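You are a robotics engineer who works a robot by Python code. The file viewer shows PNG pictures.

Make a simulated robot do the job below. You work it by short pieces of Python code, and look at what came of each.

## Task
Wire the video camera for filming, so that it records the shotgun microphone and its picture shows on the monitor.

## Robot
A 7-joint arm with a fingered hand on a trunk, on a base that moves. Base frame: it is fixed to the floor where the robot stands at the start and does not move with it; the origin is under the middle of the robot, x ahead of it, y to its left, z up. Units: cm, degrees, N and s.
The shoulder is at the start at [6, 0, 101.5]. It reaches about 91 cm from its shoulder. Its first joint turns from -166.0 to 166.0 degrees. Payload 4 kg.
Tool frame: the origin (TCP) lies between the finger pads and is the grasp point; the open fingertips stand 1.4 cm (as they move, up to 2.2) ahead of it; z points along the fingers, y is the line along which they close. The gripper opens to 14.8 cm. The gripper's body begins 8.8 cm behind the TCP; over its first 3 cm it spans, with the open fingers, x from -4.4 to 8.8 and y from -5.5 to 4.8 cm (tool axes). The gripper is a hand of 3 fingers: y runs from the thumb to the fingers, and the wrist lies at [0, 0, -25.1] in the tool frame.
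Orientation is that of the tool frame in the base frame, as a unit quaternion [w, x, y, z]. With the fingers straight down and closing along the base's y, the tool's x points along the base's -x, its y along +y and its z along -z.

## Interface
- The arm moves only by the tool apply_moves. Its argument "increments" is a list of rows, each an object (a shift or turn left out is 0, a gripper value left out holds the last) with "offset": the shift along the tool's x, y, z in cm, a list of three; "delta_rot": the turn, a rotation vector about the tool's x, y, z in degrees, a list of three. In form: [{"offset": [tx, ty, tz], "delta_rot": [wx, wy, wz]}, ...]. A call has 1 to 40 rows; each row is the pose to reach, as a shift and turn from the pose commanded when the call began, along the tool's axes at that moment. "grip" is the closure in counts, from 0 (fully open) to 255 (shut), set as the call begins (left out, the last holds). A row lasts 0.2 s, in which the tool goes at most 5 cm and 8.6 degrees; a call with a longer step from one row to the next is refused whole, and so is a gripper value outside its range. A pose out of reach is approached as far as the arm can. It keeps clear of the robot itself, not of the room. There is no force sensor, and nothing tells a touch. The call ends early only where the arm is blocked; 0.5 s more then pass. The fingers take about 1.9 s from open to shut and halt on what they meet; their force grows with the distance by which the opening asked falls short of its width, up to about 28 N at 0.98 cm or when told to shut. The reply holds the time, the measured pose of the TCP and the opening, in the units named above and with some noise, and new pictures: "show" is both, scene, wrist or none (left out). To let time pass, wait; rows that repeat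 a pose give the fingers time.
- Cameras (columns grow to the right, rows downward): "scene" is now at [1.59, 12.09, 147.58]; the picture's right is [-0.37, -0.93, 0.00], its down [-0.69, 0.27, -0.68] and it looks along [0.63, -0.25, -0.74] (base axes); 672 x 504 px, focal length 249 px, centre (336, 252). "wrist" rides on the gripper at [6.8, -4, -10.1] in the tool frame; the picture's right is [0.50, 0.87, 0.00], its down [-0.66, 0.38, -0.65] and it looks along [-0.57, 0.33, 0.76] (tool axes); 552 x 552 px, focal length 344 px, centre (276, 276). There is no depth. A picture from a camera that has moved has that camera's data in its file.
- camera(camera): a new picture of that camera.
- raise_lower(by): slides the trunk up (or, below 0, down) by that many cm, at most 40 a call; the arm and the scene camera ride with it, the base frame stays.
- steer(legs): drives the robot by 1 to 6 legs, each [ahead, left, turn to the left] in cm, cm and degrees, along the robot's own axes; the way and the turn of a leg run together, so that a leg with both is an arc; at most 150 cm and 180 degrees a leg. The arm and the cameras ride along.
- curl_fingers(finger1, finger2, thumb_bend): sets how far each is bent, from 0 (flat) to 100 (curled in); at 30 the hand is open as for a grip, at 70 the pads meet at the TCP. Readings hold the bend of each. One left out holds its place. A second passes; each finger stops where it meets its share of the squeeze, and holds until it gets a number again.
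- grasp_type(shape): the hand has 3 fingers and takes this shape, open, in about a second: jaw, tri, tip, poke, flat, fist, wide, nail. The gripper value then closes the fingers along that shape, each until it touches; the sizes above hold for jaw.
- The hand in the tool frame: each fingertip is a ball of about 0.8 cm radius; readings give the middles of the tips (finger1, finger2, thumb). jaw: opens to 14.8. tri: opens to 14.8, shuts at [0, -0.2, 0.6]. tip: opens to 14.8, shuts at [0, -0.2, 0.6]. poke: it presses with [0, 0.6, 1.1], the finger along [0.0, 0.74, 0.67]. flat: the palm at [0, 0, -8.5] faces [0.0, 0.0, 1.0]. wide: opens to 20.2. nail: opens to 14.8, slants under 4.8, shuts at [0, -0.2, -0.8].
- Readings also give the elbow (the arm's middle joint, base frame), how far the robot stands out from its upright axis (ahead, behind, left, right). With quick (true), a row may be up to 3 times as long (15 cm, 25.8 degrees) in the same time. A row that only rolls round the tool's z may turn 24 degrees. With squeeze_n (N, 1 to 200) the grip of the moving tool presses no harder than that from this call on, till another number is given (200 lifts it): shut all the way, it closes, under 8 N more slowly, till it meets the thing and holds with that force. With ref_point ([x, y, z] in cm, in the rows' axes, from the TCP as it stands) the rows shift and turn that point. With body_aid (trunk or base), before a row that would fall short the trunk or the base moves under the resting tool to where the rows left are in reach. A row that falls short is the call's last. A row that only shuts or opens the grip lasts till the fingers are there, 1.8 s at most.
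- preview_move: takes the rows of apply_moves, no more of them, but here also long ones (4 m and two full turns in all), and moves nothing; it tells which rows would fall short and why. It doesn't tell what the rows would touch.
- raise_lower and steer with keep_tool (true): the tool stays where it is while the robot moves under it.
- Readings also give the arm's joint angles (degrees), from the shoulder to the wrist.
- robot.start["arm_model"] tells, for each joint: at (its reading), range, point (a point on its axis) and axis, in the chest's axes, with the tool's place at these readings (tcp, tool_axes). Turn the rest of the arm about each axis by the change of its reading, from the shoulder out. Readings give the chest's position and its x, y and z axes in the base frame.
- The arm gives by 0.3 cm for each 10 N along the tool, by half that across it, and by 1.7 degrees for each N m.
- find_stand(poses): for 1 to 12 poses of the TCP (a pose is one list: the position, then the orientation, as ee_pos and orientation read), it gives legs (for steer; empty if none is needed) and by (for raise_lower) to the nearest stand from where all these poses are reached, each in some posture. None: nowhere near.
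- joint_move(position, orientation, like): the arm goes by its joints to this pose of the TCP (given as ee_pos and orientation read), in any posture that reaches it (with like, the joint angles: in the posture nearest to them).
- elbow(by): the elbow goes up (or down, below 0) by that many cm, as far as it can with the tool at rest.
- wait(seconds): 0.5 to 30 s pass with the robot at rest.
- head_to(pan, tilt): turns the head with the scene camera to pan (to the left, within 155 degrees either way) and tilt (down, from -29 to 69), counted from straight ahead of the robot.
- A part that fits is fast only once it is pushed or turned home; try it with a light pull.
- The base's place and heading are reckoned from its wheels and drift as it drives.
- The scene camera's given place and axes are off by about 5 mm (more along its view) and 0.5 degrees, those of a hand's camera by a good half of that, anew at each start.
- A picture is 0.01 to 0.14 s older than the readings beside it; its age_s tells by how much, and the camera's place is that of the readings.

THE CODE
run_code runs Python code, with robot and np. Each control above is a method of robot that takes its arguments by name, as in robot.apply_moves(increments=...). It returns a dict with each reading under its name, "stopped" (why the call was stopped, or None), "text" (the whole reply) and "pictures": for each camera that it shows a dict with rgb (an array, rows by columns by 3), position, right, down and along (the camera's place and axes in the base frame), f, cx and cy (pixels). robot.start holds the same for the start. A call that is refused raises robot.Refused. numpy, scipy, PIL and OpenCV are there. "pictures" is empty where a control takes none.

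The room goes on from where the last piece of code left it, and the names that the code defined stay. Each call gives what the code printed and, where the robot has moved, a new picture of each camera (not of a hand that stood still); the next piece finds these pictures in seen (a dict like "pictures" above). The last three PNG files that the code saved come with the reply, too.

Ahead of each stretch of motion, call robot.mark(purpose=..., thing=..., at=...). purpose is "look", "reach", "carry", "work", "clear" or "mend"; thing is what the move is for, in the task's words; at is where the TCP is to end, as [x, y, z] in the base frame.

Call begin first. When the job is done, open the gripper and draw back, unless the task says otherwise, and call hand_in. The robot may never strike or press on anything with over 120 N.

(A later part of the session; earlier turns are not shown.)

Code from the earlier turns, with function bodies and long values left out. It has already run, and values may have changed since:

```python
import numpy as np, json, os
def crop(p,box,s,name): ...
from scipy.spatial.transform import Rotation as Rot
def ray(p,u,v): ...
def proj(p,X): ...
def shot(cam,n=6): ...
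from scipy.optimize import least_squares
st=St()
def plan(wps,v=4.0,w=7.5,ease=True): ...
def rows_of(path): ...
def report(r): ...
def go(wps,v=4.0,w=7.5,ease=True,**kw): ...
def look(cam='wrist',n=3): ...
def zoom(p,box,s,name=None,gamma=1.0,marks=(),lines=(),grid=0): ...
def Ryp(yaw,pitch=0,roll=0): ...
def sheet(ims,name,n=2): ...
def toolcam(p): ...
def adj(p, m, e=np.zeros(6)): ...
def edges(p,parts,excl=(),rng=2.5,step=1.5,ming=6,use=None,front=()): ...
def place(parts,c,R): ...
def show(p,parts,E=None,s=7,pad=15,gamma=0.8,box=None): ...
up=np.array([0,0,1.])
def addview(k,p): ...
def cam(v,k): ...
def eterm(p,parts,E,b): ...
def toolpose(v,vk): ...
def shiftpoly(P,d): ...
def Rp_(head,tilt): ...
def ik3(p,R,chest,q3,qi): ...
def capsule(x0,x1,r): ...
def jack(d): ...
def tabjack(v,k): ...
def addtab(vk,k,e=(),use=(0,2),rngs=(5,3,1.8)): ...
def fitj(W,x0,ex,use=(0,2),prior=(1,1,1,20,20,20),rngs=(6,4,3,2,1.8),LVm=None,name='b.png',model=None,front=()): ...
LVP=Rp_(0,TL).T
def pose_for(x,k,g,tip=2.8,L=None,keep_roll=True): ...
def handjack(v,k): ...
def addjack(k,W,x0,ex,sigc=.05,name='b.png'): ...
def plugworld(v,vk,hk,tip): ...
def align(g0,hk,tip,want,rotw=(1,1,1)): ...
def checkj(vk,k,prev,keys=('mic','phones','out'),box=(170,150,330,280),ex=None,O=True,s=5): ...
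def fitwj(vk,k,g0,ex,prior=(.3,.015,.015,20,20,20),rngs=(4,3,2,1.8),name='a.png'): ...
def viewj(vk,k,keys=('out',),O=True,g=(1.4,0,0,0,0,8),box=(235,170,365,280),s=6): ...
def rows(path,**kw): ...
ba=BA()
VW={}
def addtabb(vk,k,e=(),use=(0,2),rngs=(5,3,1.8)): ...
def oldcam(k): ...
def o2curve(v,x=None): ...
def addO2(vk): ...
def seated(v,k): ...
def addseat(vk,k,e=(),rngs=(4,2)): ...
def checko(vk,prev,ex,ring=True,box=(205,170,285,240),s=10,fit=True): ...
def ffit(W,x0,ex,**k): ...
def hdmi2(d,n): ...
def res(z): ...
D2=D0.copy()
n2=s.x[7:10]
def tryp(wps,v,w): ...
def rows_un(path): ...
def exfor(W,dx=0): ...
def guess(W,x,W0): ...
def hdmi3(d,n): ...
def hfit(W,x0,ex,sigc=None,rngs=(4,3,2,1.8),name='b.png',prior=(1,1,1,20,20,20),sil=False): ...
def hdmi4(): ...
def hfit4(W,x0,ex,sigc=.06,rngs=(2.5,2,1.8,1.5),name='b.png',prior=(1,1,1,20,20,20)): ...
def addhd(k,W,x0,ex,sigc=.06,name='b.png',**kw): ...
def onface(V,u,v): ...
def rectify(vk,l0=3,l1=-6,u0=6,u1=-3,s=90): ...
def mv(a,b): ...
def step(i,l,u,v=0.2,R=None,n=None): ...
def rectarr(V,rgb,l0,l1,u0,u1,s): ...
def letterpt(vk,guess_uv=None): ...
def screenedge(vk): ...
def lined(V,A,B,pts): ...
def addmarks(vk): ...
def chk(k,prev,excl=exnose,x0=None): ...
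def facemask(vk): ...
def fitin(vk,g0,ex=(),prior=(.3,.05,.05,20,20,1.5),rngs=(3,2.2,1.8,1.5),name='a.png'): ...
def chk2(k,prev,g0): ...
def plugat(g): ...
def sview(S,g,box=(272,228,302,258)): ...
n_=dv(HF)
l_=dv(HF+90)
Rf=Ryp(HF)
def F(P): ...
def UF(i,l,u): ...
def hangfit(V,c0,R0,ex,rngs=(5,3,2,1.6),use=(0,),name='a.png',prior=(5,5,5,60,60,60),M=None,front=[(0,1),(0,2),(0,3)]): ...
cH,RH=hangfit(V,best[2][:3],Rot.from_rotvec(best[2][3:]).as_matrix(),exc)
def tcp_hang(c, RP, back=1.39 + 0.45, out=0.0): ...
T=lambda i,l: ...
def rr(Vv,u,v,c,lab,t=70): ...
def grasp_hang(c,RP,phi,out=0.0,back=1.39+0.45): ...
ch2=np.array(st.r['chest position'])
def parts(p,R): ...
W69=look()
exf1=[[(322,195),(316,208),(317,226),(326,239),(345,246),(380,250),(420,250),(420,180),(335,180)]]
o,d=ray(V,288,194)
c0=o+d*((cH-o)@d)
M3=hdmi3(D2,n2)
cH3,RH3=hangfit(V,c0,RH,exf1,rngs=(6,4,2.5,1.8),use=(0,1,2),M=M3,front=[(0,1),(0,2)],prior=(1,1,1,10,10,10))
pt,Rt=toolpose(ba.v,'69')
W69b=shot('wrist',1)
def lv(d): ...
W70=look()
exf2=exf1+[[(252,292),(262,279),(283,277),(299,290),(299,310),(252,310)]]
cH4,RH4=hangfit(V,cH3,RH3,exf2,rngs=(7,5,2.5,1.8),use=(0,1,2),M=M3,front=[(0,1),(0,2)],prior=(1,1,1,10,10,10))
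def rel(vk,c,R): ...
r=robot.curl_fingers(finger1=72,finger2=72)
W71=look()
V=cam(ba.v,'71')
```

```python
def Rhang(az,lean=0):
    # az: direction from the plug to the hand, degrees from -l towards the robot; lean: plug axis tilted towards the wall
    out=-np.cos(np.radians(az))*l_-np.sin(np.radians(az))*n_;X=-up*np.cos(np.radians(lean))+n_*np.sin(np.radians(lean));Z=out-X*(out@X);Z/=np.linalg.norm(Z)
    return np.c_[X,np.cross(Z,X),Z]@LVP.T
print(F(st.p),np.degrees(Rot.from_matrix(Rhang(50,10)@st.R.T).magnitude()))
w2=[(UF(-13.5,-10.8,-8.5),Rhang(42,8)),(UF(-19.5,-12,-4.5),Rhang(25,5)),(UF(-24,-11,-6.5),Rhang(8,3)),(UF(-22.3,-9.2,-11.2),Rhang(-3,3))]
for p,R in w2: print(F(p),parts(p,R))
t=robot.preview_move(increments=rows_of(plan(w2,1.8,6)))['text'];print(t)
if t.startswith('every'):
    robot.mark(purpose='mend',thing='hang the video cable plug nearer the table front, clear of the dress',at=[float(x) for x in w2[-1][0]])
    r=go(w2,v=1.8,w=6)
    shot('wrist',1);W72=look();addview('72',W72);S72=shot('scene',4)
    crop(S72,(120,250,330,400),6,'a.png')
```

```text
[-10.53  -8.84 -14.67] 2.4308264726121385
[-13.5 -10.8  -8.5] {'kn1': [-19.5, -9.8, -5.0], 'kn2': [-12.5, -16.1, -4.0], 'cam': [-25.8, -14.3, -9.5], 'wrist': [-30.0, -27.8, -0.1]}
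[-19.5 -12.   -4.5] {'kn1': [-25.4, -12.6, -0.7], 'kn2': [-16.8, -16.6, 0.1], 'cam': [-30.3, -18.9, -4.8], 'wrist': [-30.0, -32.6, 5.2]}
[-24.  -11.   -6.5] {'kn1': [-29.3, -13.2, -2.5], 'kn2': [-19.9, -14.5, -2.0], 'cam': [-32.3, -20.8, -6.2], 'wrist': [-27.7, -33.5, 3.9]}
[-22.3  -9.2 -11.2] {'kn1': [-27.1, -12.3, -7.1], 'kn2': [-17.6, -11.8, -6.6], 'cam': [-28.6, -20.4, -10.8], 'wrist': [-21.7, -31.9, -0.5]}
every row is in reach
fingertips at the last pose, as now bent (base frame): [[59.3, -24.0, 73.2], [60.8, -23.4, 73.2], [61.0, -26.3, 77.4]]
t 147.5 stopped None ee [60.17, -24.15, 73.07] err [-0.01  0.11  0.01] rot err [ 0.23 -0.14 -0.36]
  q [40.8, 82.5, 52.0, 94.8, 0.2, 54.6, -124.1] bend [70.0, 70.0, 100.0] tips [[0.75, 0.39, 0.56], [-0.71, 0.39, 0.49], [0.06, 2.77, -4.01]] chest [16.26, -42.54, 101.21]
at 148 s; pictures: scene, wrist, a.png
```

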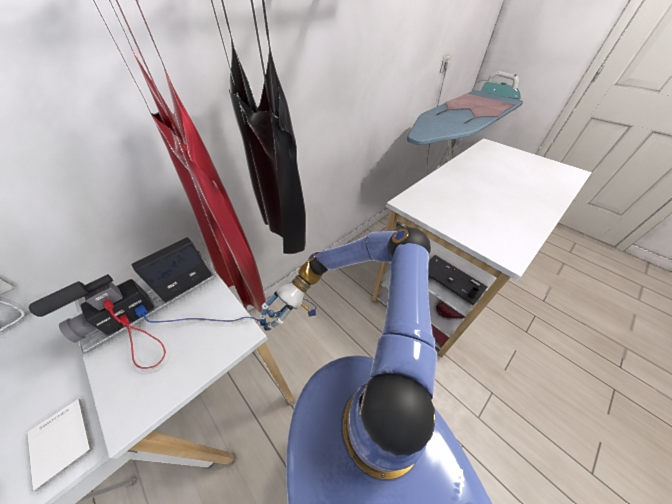

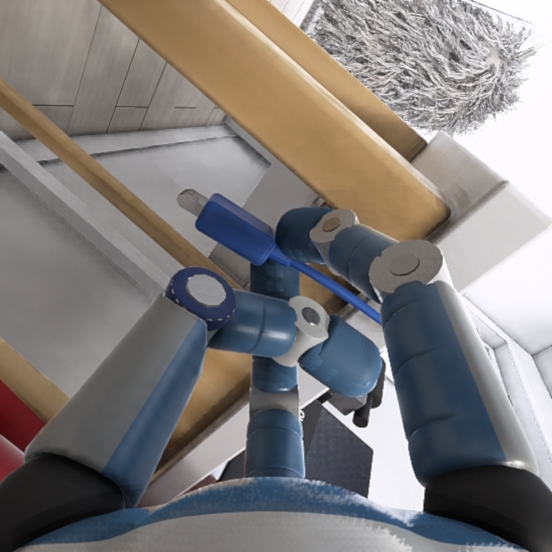

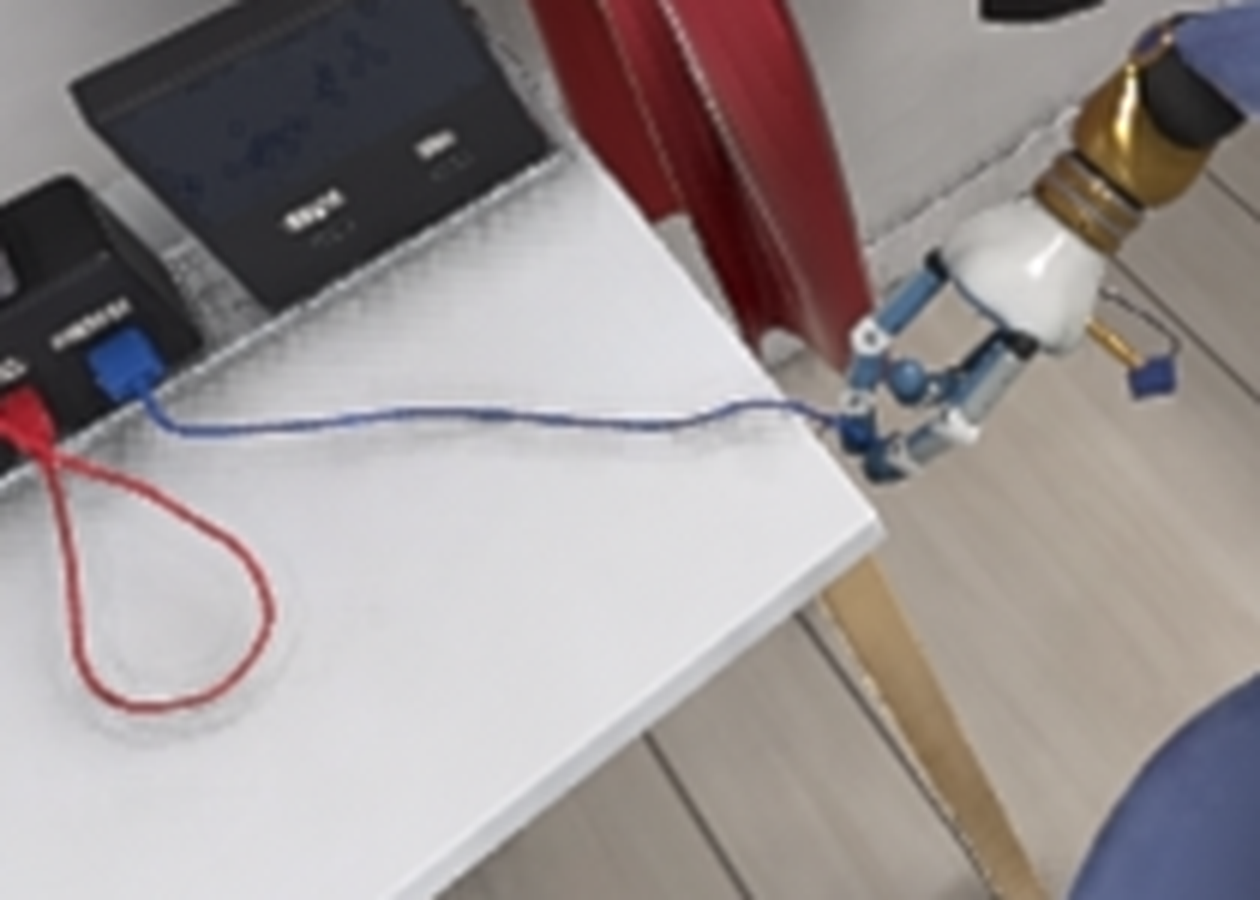

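```python
def bfit(W,x0,ex,rngs=(6,4,2.5,1.8),name='b.png',M=None,front=None,prior=(1,1,1,30,30,30),sigc=None,use=None):
    V=adj(toolcam(W),ba.v['m']);M=M3 if M is None else M;x=np.array(x0,float);x0=x.copy();tp=np.array(W['r']['fingertips'][:2]).mean(0)
    front=[(0,1),(0,2)] if front is None else front
    mk=lambda x:place(M,x[:3],LVP@Ryp(*x[3:]))
    def lat(x):
        a=(LVP@Ryp(*x[3:]))[:,0];d=tp-x[:3];d=d-a*(a@d);return d[0]
    for rng in rngs:
        E=edges(V,mk(x),ex,rng=rng,ming=4,front=front,use=use)
        s=least_squares(lambda x:np.r_[eterm(V,mk(x),E,ba.v['eb'][0]),(x-x0)/prior,lat(x)/(sigc or 1e3)],x,max_nfev=30);x=s.x
    A=LVP@Ryp(x[3],x[4],0)
    print('in hand',x,'+-',np.sqrt(np.diag(np.linalg.inv(s.jac.T@s.jac))),'cost',round(s.cost,1))
    print('   tips rel. rear face (unrolled)',[A.T@(t-x[:3])+[1.39,0,0] for t in np.array(W['r']['fingertips'][:2])])
    show(V,mk(x),E,s=8,gamma=.8).save(name);return x,E
ex71=[[(285,202),(273,213),(268,230),(272,246),(284,257),(320,264),(400,300),(420,268),(420,180)],[(241,270),(244,256),(256,253),(270,258),(292,262),(295,300),(241,300)]]
x71,E=bfit(W71,np.r_[LVP@[2.1,0.25,-0.5],3,0,-72],ex71,name='a.png')
x72,E=bfit(W72,np.r_[LVP@[1.9,0.25,-0.5],3,0,-72],shiftpoly(ex71,(5,5)))
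```

```text
in hand [  0.12  -1.91   0.78  -3.39  11.14 -70.25] +- [0.02 0.01 0.03 0.36 0.53 0.27] cost 23.3
   tips rel. rear face (unrolled) [array([-0.67, -0.77, -0.23]), array([-0.64,  0.84, -0.15])]
in hand [  0.13  -1.74   0.37  -3.09  17.94 -70.58] +- [0.02 0.01 0.03 0.28 0.37 0.29] cost 22.4
   tips rel. rear face (unrolled) [array([-0.67, -0.72, -0.46]), array([-0.75,  0.74, -0.37])]
at 148 s; pictures: a.png, b.png
```

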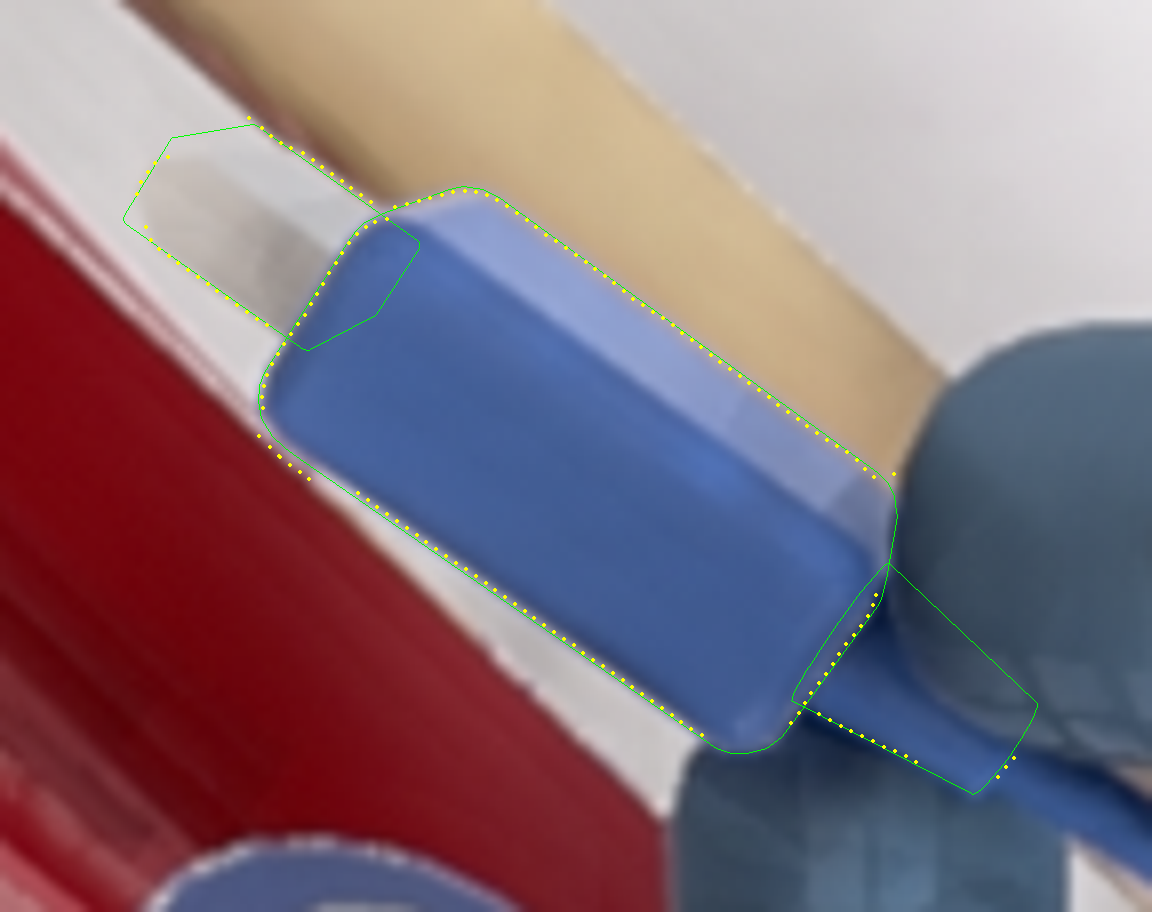

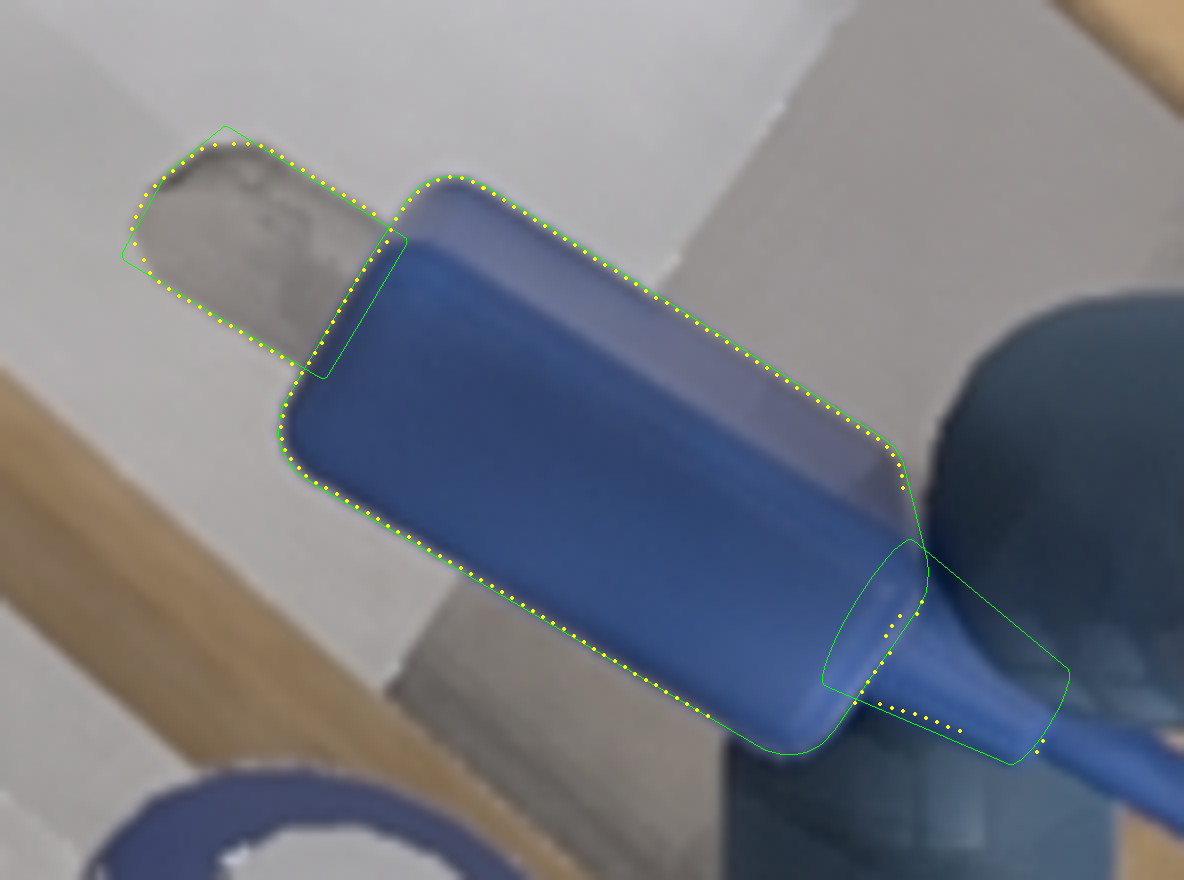

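```python
r=robot.curl_fingers(finger1=58,finger2=58);report(r)
fr=[shot('wrist',1) for _ in range(6)]
sheet([zoom(W,(150,110,400,340),2.2,gamma=.8,grid=40) for W in fr],'a.png',n=3)
```

```text
t 148.8 stopped None ee [60.29, -24.15, 73.06] err [0.11 0.11 0.  ] rot err [ 0.23 -0.14 -0.36]
  q [40.8, 82.5, 51.9, 94.7, 0.3, 54.5, -124.1] bend [57.0, 57.0, 100.0] tips [[2.74, 1.68, 0.67], [-2.87, 1.61, 0.67], [0.03, 2.77, -3.91]] chest [16.28, -42.53, 101.2]
at 150 s; pictures: scene, wrist, a.png
```

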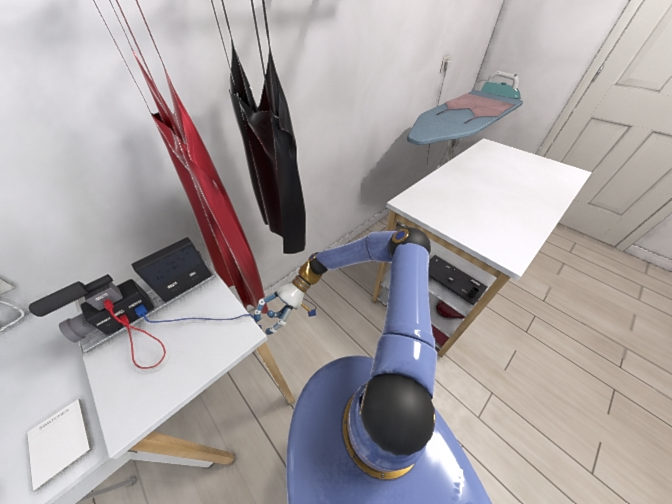

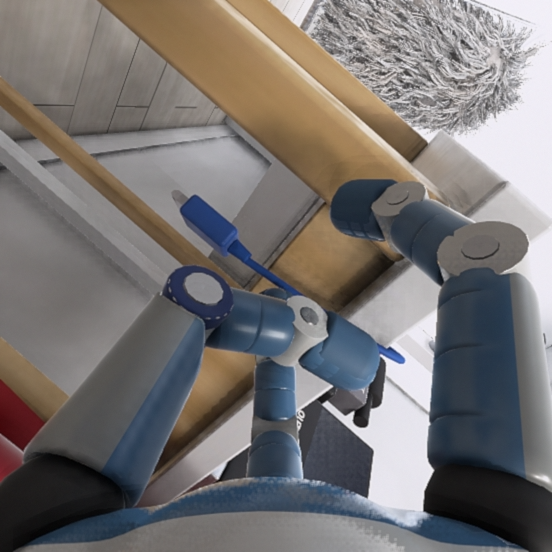

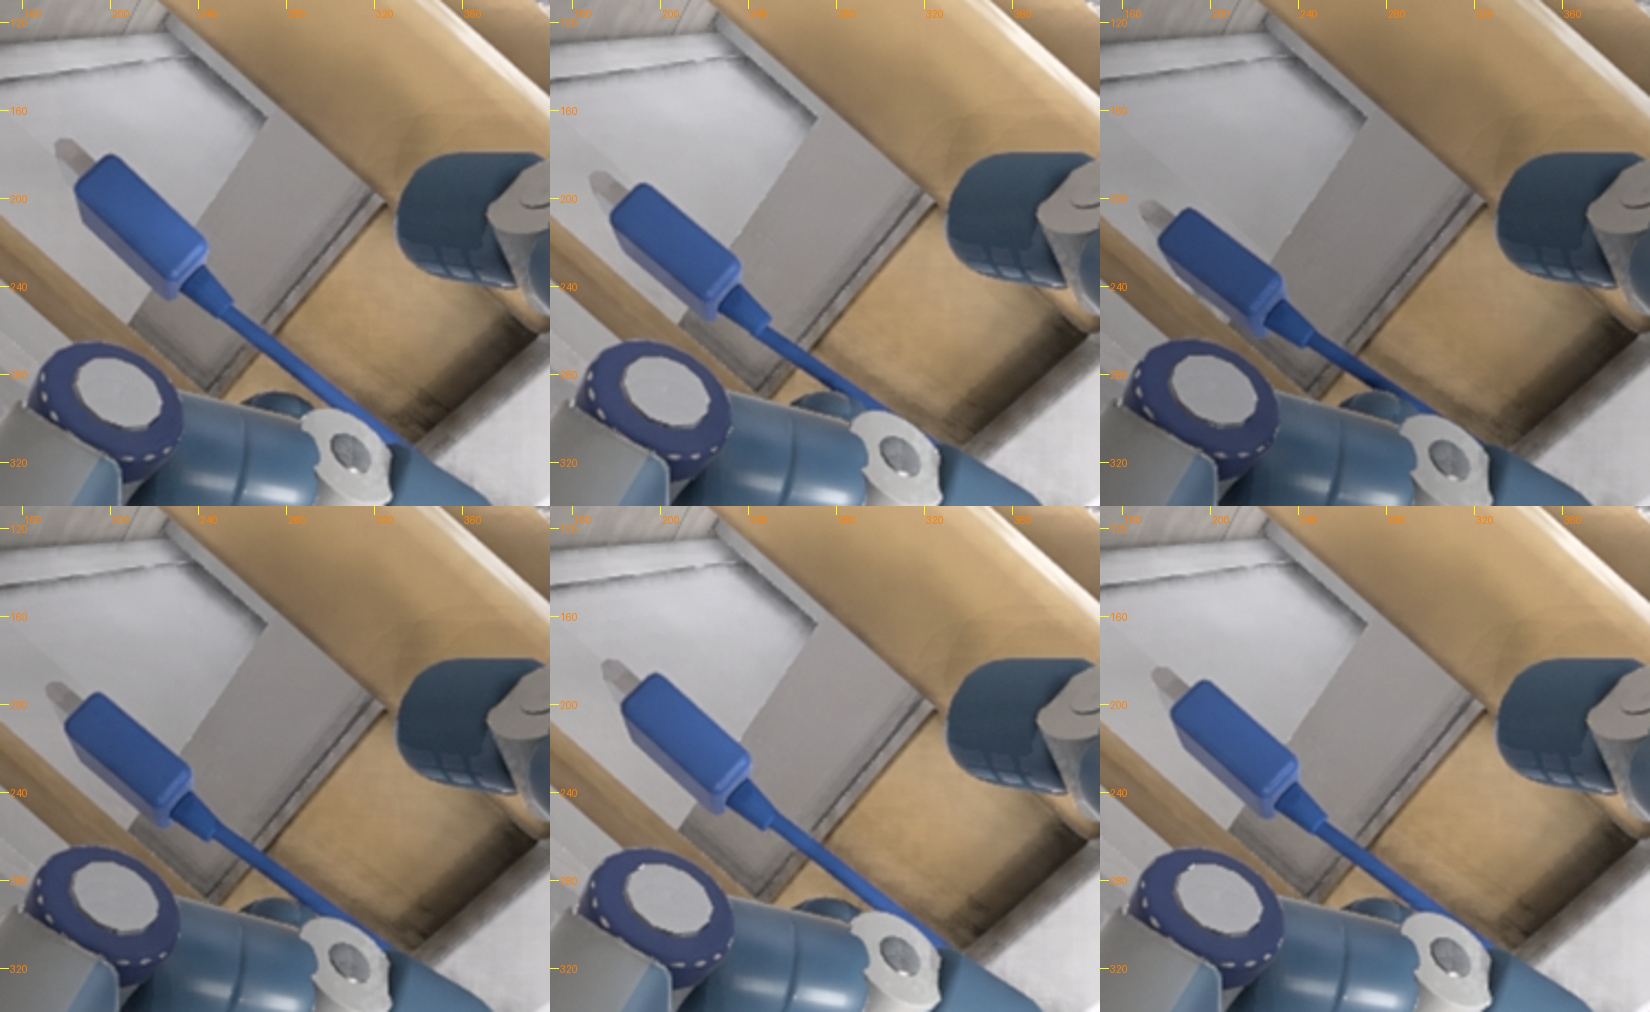

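```python
r=robot.wait(seconds=4);st.r=r
fr=[shot('wrist',1) for _ in range(4)]
def bluec(W,box=(150,150,290,270)):
    a=np.asarray(W['rgb'],float)[box[1]:box[3],box[0]:box[2]];m=(a[...,2]>1.6*a[...,0])&(a[...,2]>70);Y,X=np.nonzero(m);return (X.mean()+box[0]).round(1),(Y.mean()+box[1]).round(1),m.sum()
print([bluec(W) for W in fr])
W73=look(n=2);addview('73',W73)
zoom(W73,(150,150,310,310),6,'a.png',gamma=.8,grid=10)
```

```text
[(np.float64(216.6), np.float64(230.0), np.int64(2067)), (np.float64(216.7), np.float64(230.0), np.int64(2062)), (np.float64(216.7), np.float64(230.0), np.int64(2062)), (np.float64(216.6), np.float64(230.0), np.int64(2063))]
at 156 s; pictures: scene, wrist, a.png
```

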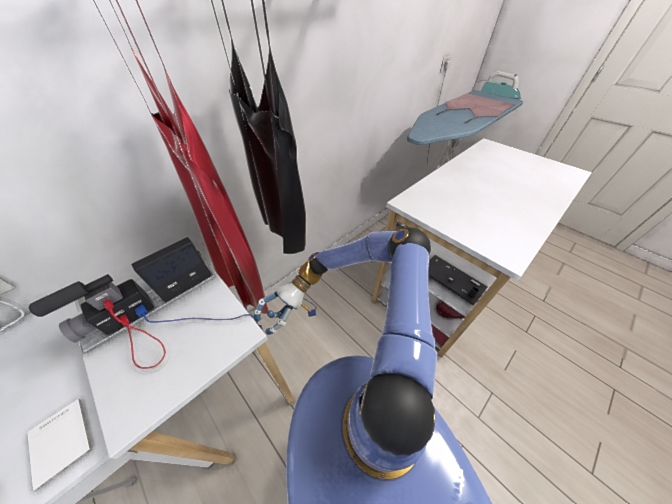

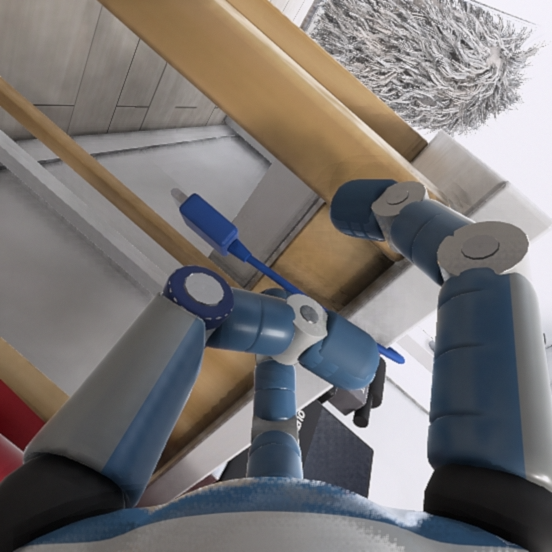

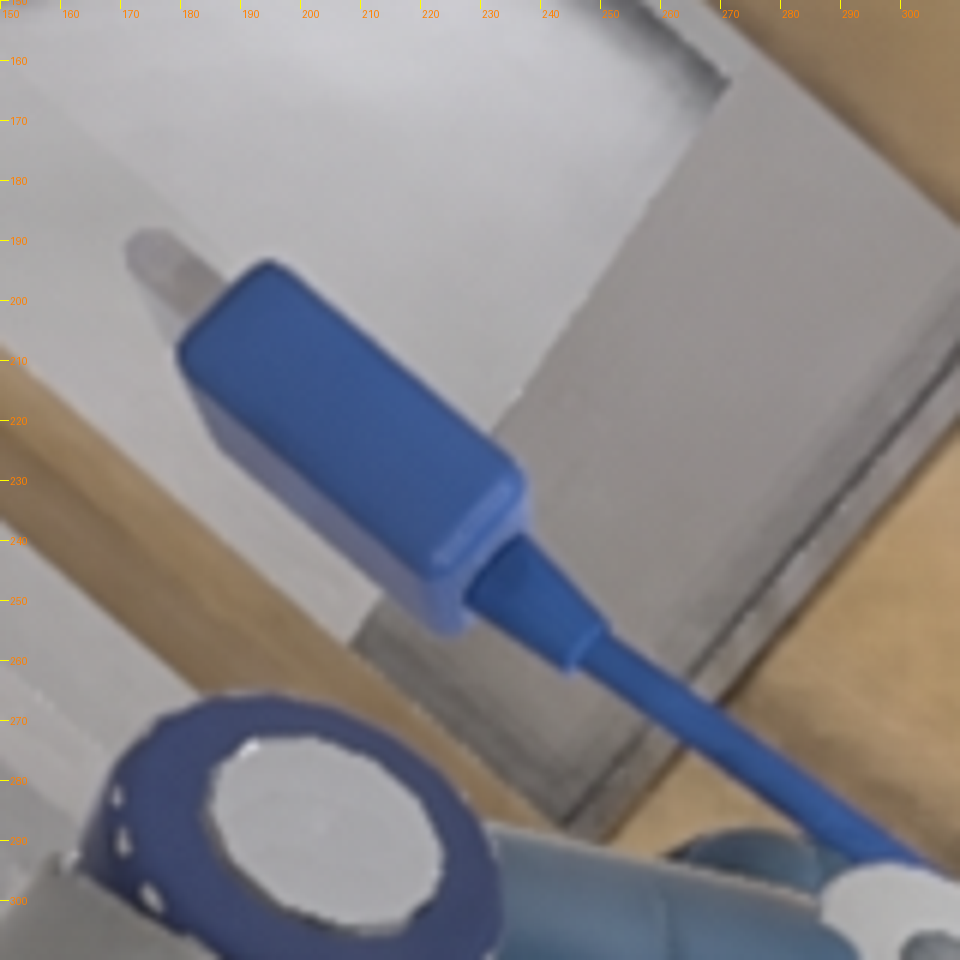

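```python
Vt=adj(toolcam(W73),ba.v['m']);o,d=ray(Vt,210,224);best=[]
for dist in(14.5,15.5):
    x73,E=bfit(W73,np.r_[o+d*dist,0,0,-42],[],rngs=(7,5,3,2,1.8),prior=(2,2,2,30,30,30))
pt,Rt=toolpose(ba.v,'73');cH=pt+Rt@x73[:3];RP=Rt@LVP@Ryp(*x73[3:])
print('centre',F(cH),'axis',Rf.T@RP[:,0],'wide',Rf.T@RP[:,1],'normal',Rf.T@RP[:,2],'az',np.degrees(np.arctan2(-RP[:,2]@n_,-RP[:,2]@l_)))
for phi in(0,10):
    p,R=grasp_hang(cH,RP,phi);print(F(p),parts(p,R))
    for q3 in(20,35,50): q,e=ik3(p,R,ch2,q3,np.array(st.r['joint angles']));print('   ',q.round(0),round(e,2))
```

```text
in hand [ -2.45  -2.22   3.61   0.8   -4.88 -43.38] +- [0.03 0.01 0.04 0.54 0.69 0.34] cost 19.2
   tips rel. rear face (unrolled) [array([-3.53, -5.12,  0.59]), array([-3.39,  0.49,  0.64])]
in hand [ -2.44  -2.22   3.6    0.78  -4.83 -43.4 ] +- [0.03 0.01 0.04 0.54 0.69 0.34] cost 18.5
   tips rel. rear face (unrolled) [array([-3.53, -5.12,  0.6 ]), array([-3.39,  0.49,  0.64])]
centre [-19.62  -6.71 -14.52] axis [ 0.07  0.09 -0.99] wide [0.69 0.72 0.11] normal [ 0.72 -0.69 -0.01] az -46.167386954968585
[-19.15  -7.36 -13.17] {'kn1': [-20.6, -13.1, -9.4], 'kn2': [-14.1, -6.3, -8.4], 'cam': [-16.1, -19.8, -13.4], 'wrist': [-3.4, -24.0, -2.9]}
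    [  -5.   92.   20.   34.   17.  109. -150.] 0.0
    [  -1.   94.   35.   34.    3.  108. -145.] 0.0
    [   3.   98.   50.   34.  -11.  108. -140.] 0.0
[-19.25  -7.45 -13.19] {'kn1': [-21.7, -12.9, -9.5], 'kn2': [-14.0, -7.3, -8.5], 'cam': [-18.4, -20.2, -13.5], 'wrist': [-6.5, -26.7, -3.3]}
    [   1.   87.   20.   49.   21.   98. -149.] 0.0
    [   7.   90.   35.   49.    8.   96. -142.] 0.0
    [  12.   94.   50.   49.   -7.   96. -135.] 0.0
at 156 s; pictures: b.png
```

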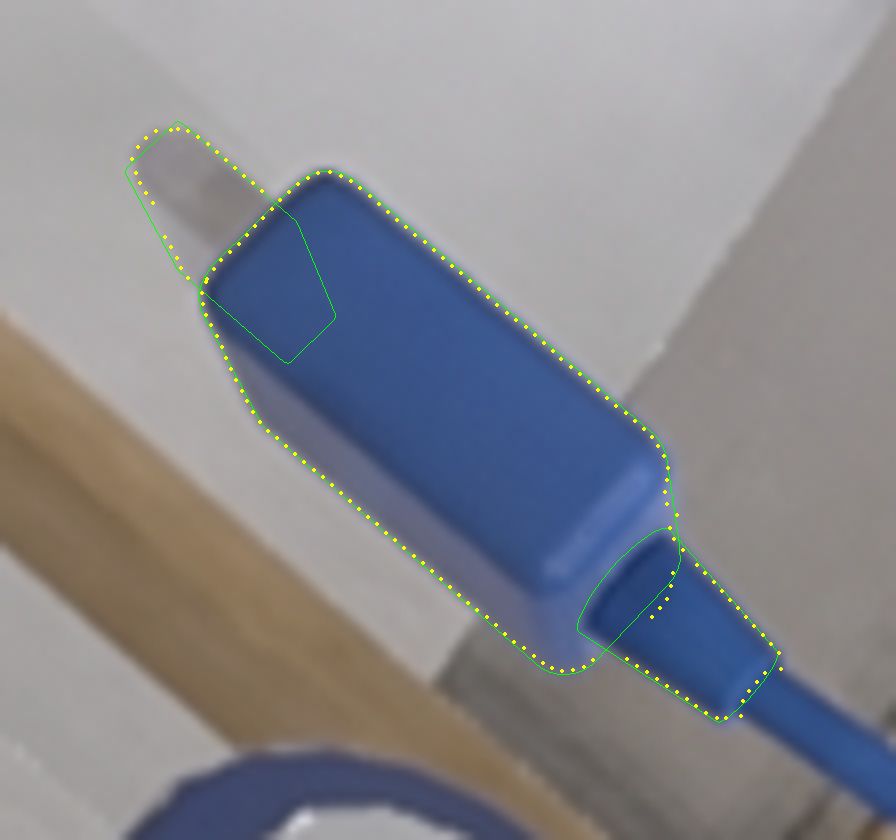

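```python
V70=cam(ba.v,'70');V69=cam(ba.v,'69');V73=cam(ba.v,'73')
print('cam70',F(V70['position']),'cam69',F(V69['position']))
def atin(Vv,u,v,ins=(-6,-3,0,5)):
    o,d=ray(Vv,u,v);oF=F(o);dF=Rf.T@d;return [(oF+dF*(i-oF[0])/dF[0]).round(1).tolist() for i in ins]
for q in[(60,98),(150,182),(240,268),(378,378),(424,422)]: print('70 left',atin(V70,*q))
for q in[(2,238),(108,342),(190,410),(252,470)]: print('70 right',atin(V70,*q))
for q in[(100,88),(200,182),(300,283),(378,365),(424,405)]: print('69 left',atin(V69,*q))
for q in[(2,170),(160,290),(245,383),(370,485)]: print('69 right',atin(V69,*q))
sheet([zoom(W69,(0,0,552,552),1.5,grid=40),zoom(W70,(0,0,552,552),1.5,grid=40)],'a.png')
# slab edge and apron from the close view
zoom(W73,(100,150,552,552),2.5,'b.png',gamma=.9,grid=40,lines=[proj(V73,np.array([UF(i,l,u) for i in np.linspace(-28.7,0,8)])) for l,u in((-6.1,-4.1),(-6.1,-6.1))])
```

```text
cam70 [-23.17 -10.31 -16.36] cam69 [-26.06 -12.85 -16.72]
70 left [[-6.0, -9.2, -25.8], [-3.0, -9.0, -27.5], [-0.0, -8.8, -29.1], [5.0, -8.5, -31.9]]
70 left [[-6.0, -9.4, -20.7], [-3.0, -9.3, -21.5], [0.0, -9.1, -22.2], [5.0, -8.9, -23.5]]
70 left [[-6.0, -9.7, -14.9], [-3.0, -9.6, -14.6], [0.0, -9.5, -14.4], [5.0, -9.4, -13.9]]
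70 left [[-6.0, -9.4, -5.2], [-3.0, -9.3, -3.3], [0.0, -9.1, -1.3], [5.0, -8.8, 1.9]]
70 left [[-6.0, -9.6, -1.3], [-3.0, -9.5, 1.4], [0.0, -9.4, 4.0], [5.0, -9.1, 8.4]]
70 right [[-6.0, -15.5, -23.7], [-3.0, -16.4, -24.9], [0.0, -17.3, -26.2], [5.0, -18.9, -28.3]]
70 right [[-6.0, -16.4, -17.3], [-3.0, -17.5, -17.5], [0.0, -18.5, -17.7], [5.0, -20.3, -17.9]]
70 right [[-6.0, -16.7, -12.2], [-3.0, -17.8, -11.5], [0.0, -18.9, -10.7], [5.0, -20.8, -9.5]]
70 right [[-6.0, -17.3, -7.6], [-3.0, -18.5, -6.1], [0.0, -19.7, -4.6], [5.0, -21.7, -2.0]]
69 left [[-6.0, -9.8, -26.8], [-3.0, -9.3, -28.3], [0.0, -8.9, -29.8], [5.0, -8.1, -32.3]]
69 left [[-6.0, -10.0, -19.9], [-3.0, -9.6, -20.3], [0.0, -9.1, -20.8], [5.0, -8.4, -21.6]]
69 left [[-6.0, -10.5, -11.7], [-3.0, -10.2, -10.9], [0.0, -9.8, -10.2], [5.0, -9.3, -8.9]]
69 left [[-6.0, -11.2, -4.3], [-3.0, -10.9, -2.4], [-0.0, -10.7, -0.6], [5.0, -10.3, 2.5]]
69 left [[-6.0, -11.2, 0.1], [-3.0, -10.9, 2.6], [0.0, -10.7, 5.2], [5.0, -10.3, 9.4]]
69 right [[-6.0, -16.3, -27.4], [-3.0, -16.8, -29.0], [-0.0, -17.3, -30.6], [5.0, -18.1, -33.3]]
69 right [[-6.0, -16.0, -17.6], [-3.0, -16.5, -17.7], [0.0, -17.0, -17.9], [5.0, -17.8, -18.1]]
69 right [[-6.0, -17.2, -10.3], [-3.0, -17.8, -9.4], [0.0, -18.5, -8.4], [5.0, -19.6, -6.8]]
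69 right [[-6.0, -17.4, 0.6], [-3.0, -18.1, 3.1], [0.0, -18.8, 5.7], [5.0, -19.9, 10.0]]
at 156 s; pictures: a.png, b.png
```

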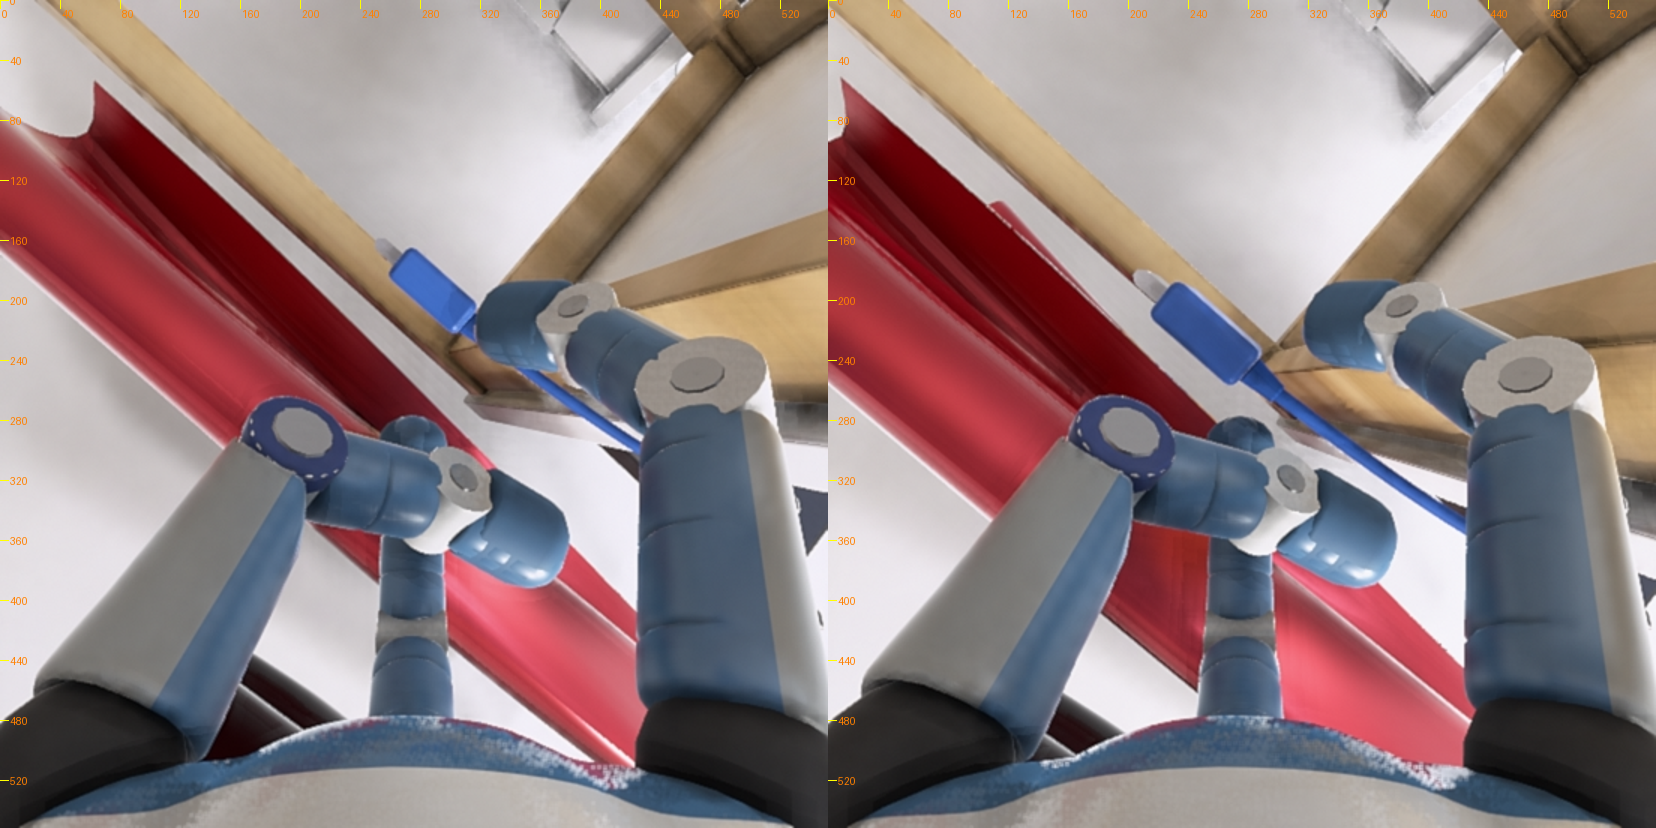

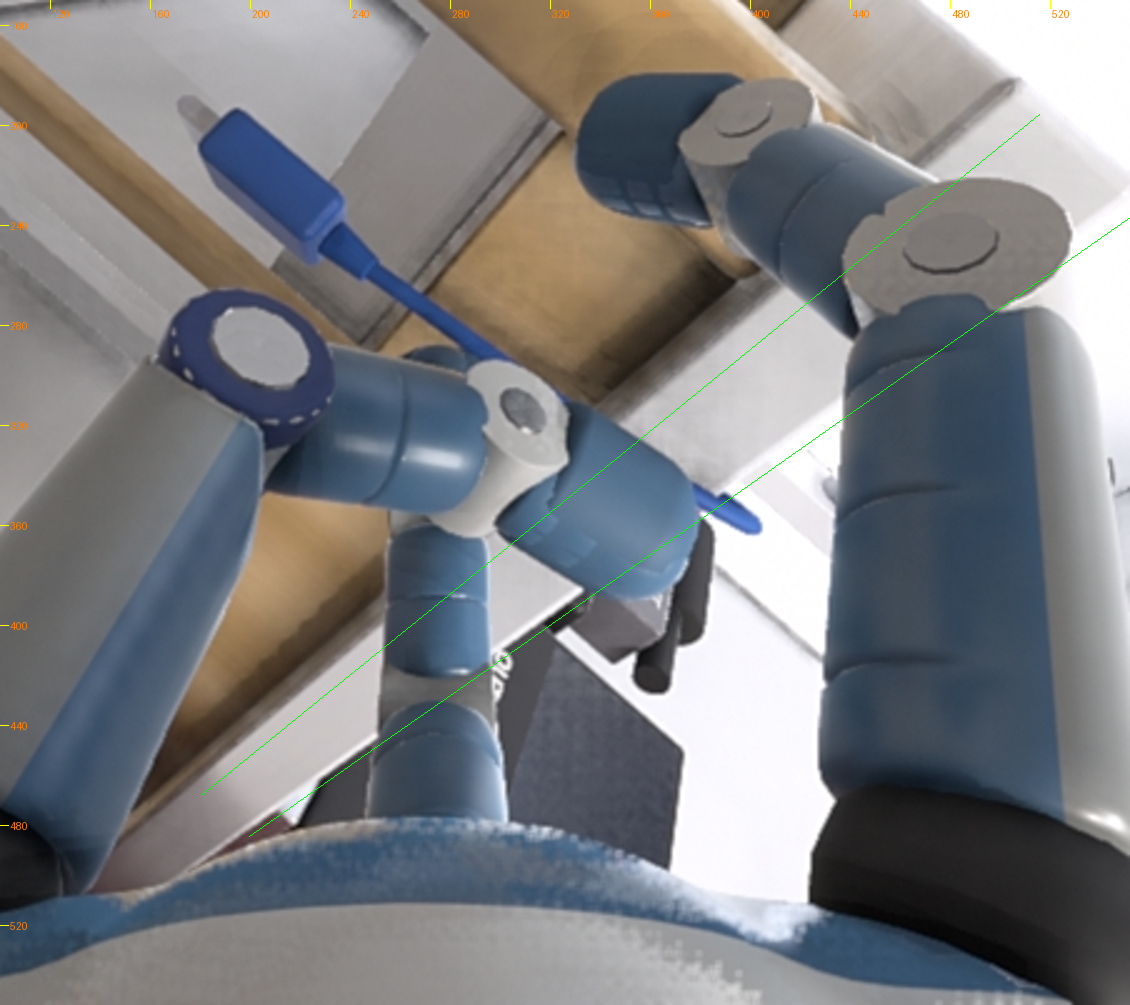

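```python
def grasp2(c,RP,phi,pitch=-6,rear=(0.25,0,-0.9),out=0.0):
    Rl=RP@Ryp(0,pitch,-phi).T
    return c-1.39*RP[:,0]-Rl@(np.array(rear)-[0,0,out]),Rl@LVP.T
pg,Rg=grasp2(cH,RP,10);po,_=grasp2(cH,RP,10,out=3.0)
print(F(pg),parts(pg,Rg));print(F(po),parts(po,Rg))
def dressgap(p,R):
    # hand and wrist as spheres against the red dress's front wedge and the black dress's front
    Q=np.array([F(p+R@np.array(v[:3])).tolist()+[v[3]] for v in[(-4.9,2.8,-4.4,1.1),(-3.3,2,-9,1.4),(0,0,-11,4.6),(0,0,-14,4.0),(0,0,-17,3.5),(0,0,-21,3.6),(0,0,-25.1,4.4)]])
    D=np.array([(-6.9,-14.5),(-5.2,-16),(-3.5,-17.3),(-1.7,-18.8),(0,-20),(-5.5,-12),(-3,-35),(-4,-38),(-1,-32)])
    return (np.linalg.norm(Q[:,None,:2]-D[None],axis=2).min(1)-Q[:,3]).round(1)
print(dressgap(pg,Rg),dressgap(po,Rg))
```

```text
[-19.22  -7.56 -12.82] {'kn1': [-21.9, -12.6, -8.8], 'kn2': [-14.3, -7.1, -7.8], 'cam': [-18.5, -20.3, -12.0], 'wrist': [-7.4, -26.0, -0.6]}
[-17.48  -9.99 -12.6 ] {'kn1': [-20.2, -15.1, -8.6], 'kn2': [-12.6, -9.5, -7.6], 'cam': [-16.8, -22.8, -11.8], 'wrist': [-5.6, -28.4, -0.4]}
[9.  5.4 2.6 2.6 3.5 4.5 4.3] [6.3 3.  1.9 3.  4.3 5.3 1.4]
at 156 s; pictures: none, as the robot has not moved
```

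```python
po,_=grasp2(cH,RP,10,out=1.8)
robot.mark(purpose='mend',thing='hanging video cable plug: pinch it squarely by its boot',at=[float(x) for x in pg])
Rm=Rot.from_rotvec(0.2*Rot.from_matrix(Rg@st.R.T).as_rotvec()).as_matrix()@st.R
w3=[(st.p+lv([0.2,1.1,0.9]),Rm),(po,Rg)]
print(F(w3[0][0]),F(po),dressgap(po,Rg))
t=robot.preview_move(increments=rows_of(plan(w3,1.0,5)))['text'];print(t)
if t.startswith('every'):
    r=go(w3,v=1.0,w=5)
    fr=[shot('wrist',1) for _ in range(6)];print([bluec(W,(170,150,310,270)) for W in fr])
```

```text
[-21.15 -10.04 -11.34] [-18.17  -9.02 -12.69] [7.4 3.9 2.  2.7 3.9 5.  2.6]
every row is in reach
fingertips at the last pose, as now bent (base frame): [[61.4, -24.2, 72.6], [64.4, -19.5, 73.2], [65.4, -23.9, 76.0]]
t 157.8 stopped None ee [64.09, -22.54, 71.74] err [0.15 0.01 0.17] rot err [ 0.23  0.42 -0.2 ]
  q [14.1, 90.7, 51.5, 52.2, -10.3, 92.9, -133.6] bend [57.0, 57.0, 100.0] tips [[2.77, 1.57, 0.66], [-2.87, 1.61, 0.67], [-0.04, 2.74, -3.77]] chest [16.27, -42.54, 101.2]
[(np.float64(283.4), np.float64(200.7), np.int64(1294)), (np.float64(282.6), np.float64(200.4), np.int64(1393)), (np.float64(283.2), np.float64(200.6), np.int64(1314)), (np.float64(283.6), np.float64(200.7), np.int64(1247)), (np.float64(283.5), np.float64(200.6), np.int64(1269)), (np.float64(283.5), np.float64(200.8), np.int64(1280))]
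at 158 s; pictures: scene, wrist
```

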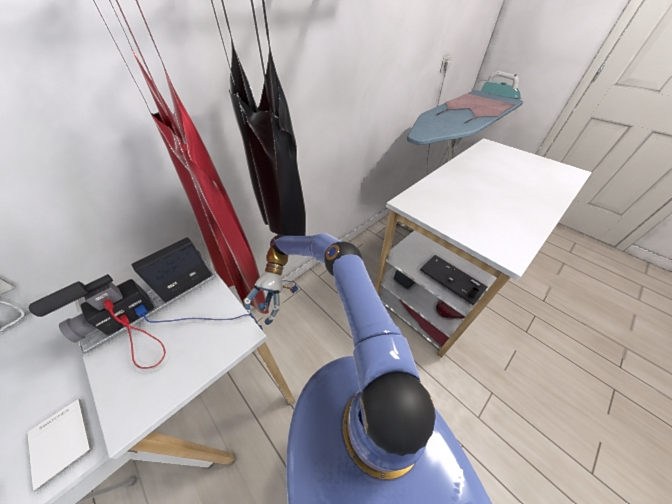

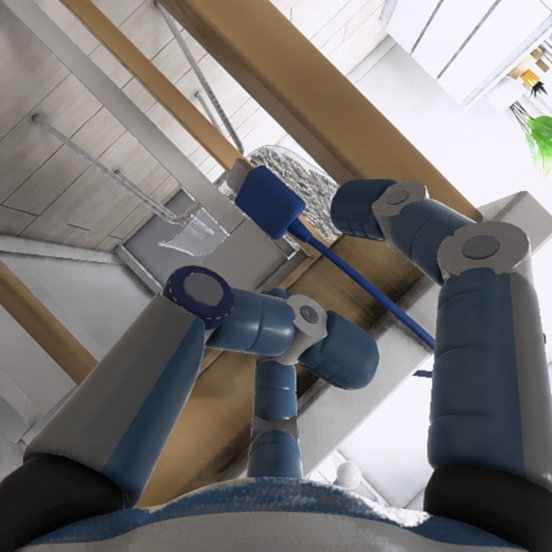

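```python
W74=look(n=4);addview('74',W74)
def lvl(x):
    A=Ryp(*x[3:]);c=LVP.T@x[:3];print('   level-tool: rear face',c-1.39*A[:,0],'boot at pinch',c-2.04*A[:,0],'nose',c+2.27*A[:,0]);return c-1.39*A[:,0]
x74,E=bfit(W74,np.r_[LVP@[1.63,0,-2.85],0,-6,-10],[],rngs=(7,5,3,2,1.8),prior=(2,2,2,30,30,30),name='a.png',use=(0,2));lvl(x74)
x74,E=bfit(W74,x74,[],rngs=(2,1.8),prior=(2,2,2,30,30,30));lvl(x74)
```

```text
in hand [  0.11  -0.43   3.45  -2.42  -4.34 -11.78] +- [0.02 0.01 0.03 0.4  0.81 1.08] cost 14.0
   tips rel. rear face (unrolled) [array([-1.6 , -2.78,  1.46]), array([-1.87,  2.85,  1.42])]
   level-tool: rear face [ 0.46 -0.05 -2.84] boot at pinch [-0.19 -0.02 -2.79] nose [ 4.11 -0.2  -3.12]
in hand [  0.1   -0.42   3.46  -2.11  -4.92 -10.72] +- [0.02 0.01 0.03 0.34 0.64 0.98] cost 20.0
   tips rel. rear face (unrolled) [array([-1.64, -2.77,  1.44]), array([-1.87,  2.86,  1.4 ])]
   level-tool: rear face [ 0.46 -0.05 -2.84] boot at pinch [-0.18 -0.03 -2.78] nose [ 4.11 -0.19 -3.15]
at 158 s; pictures: a.png, b.png
```

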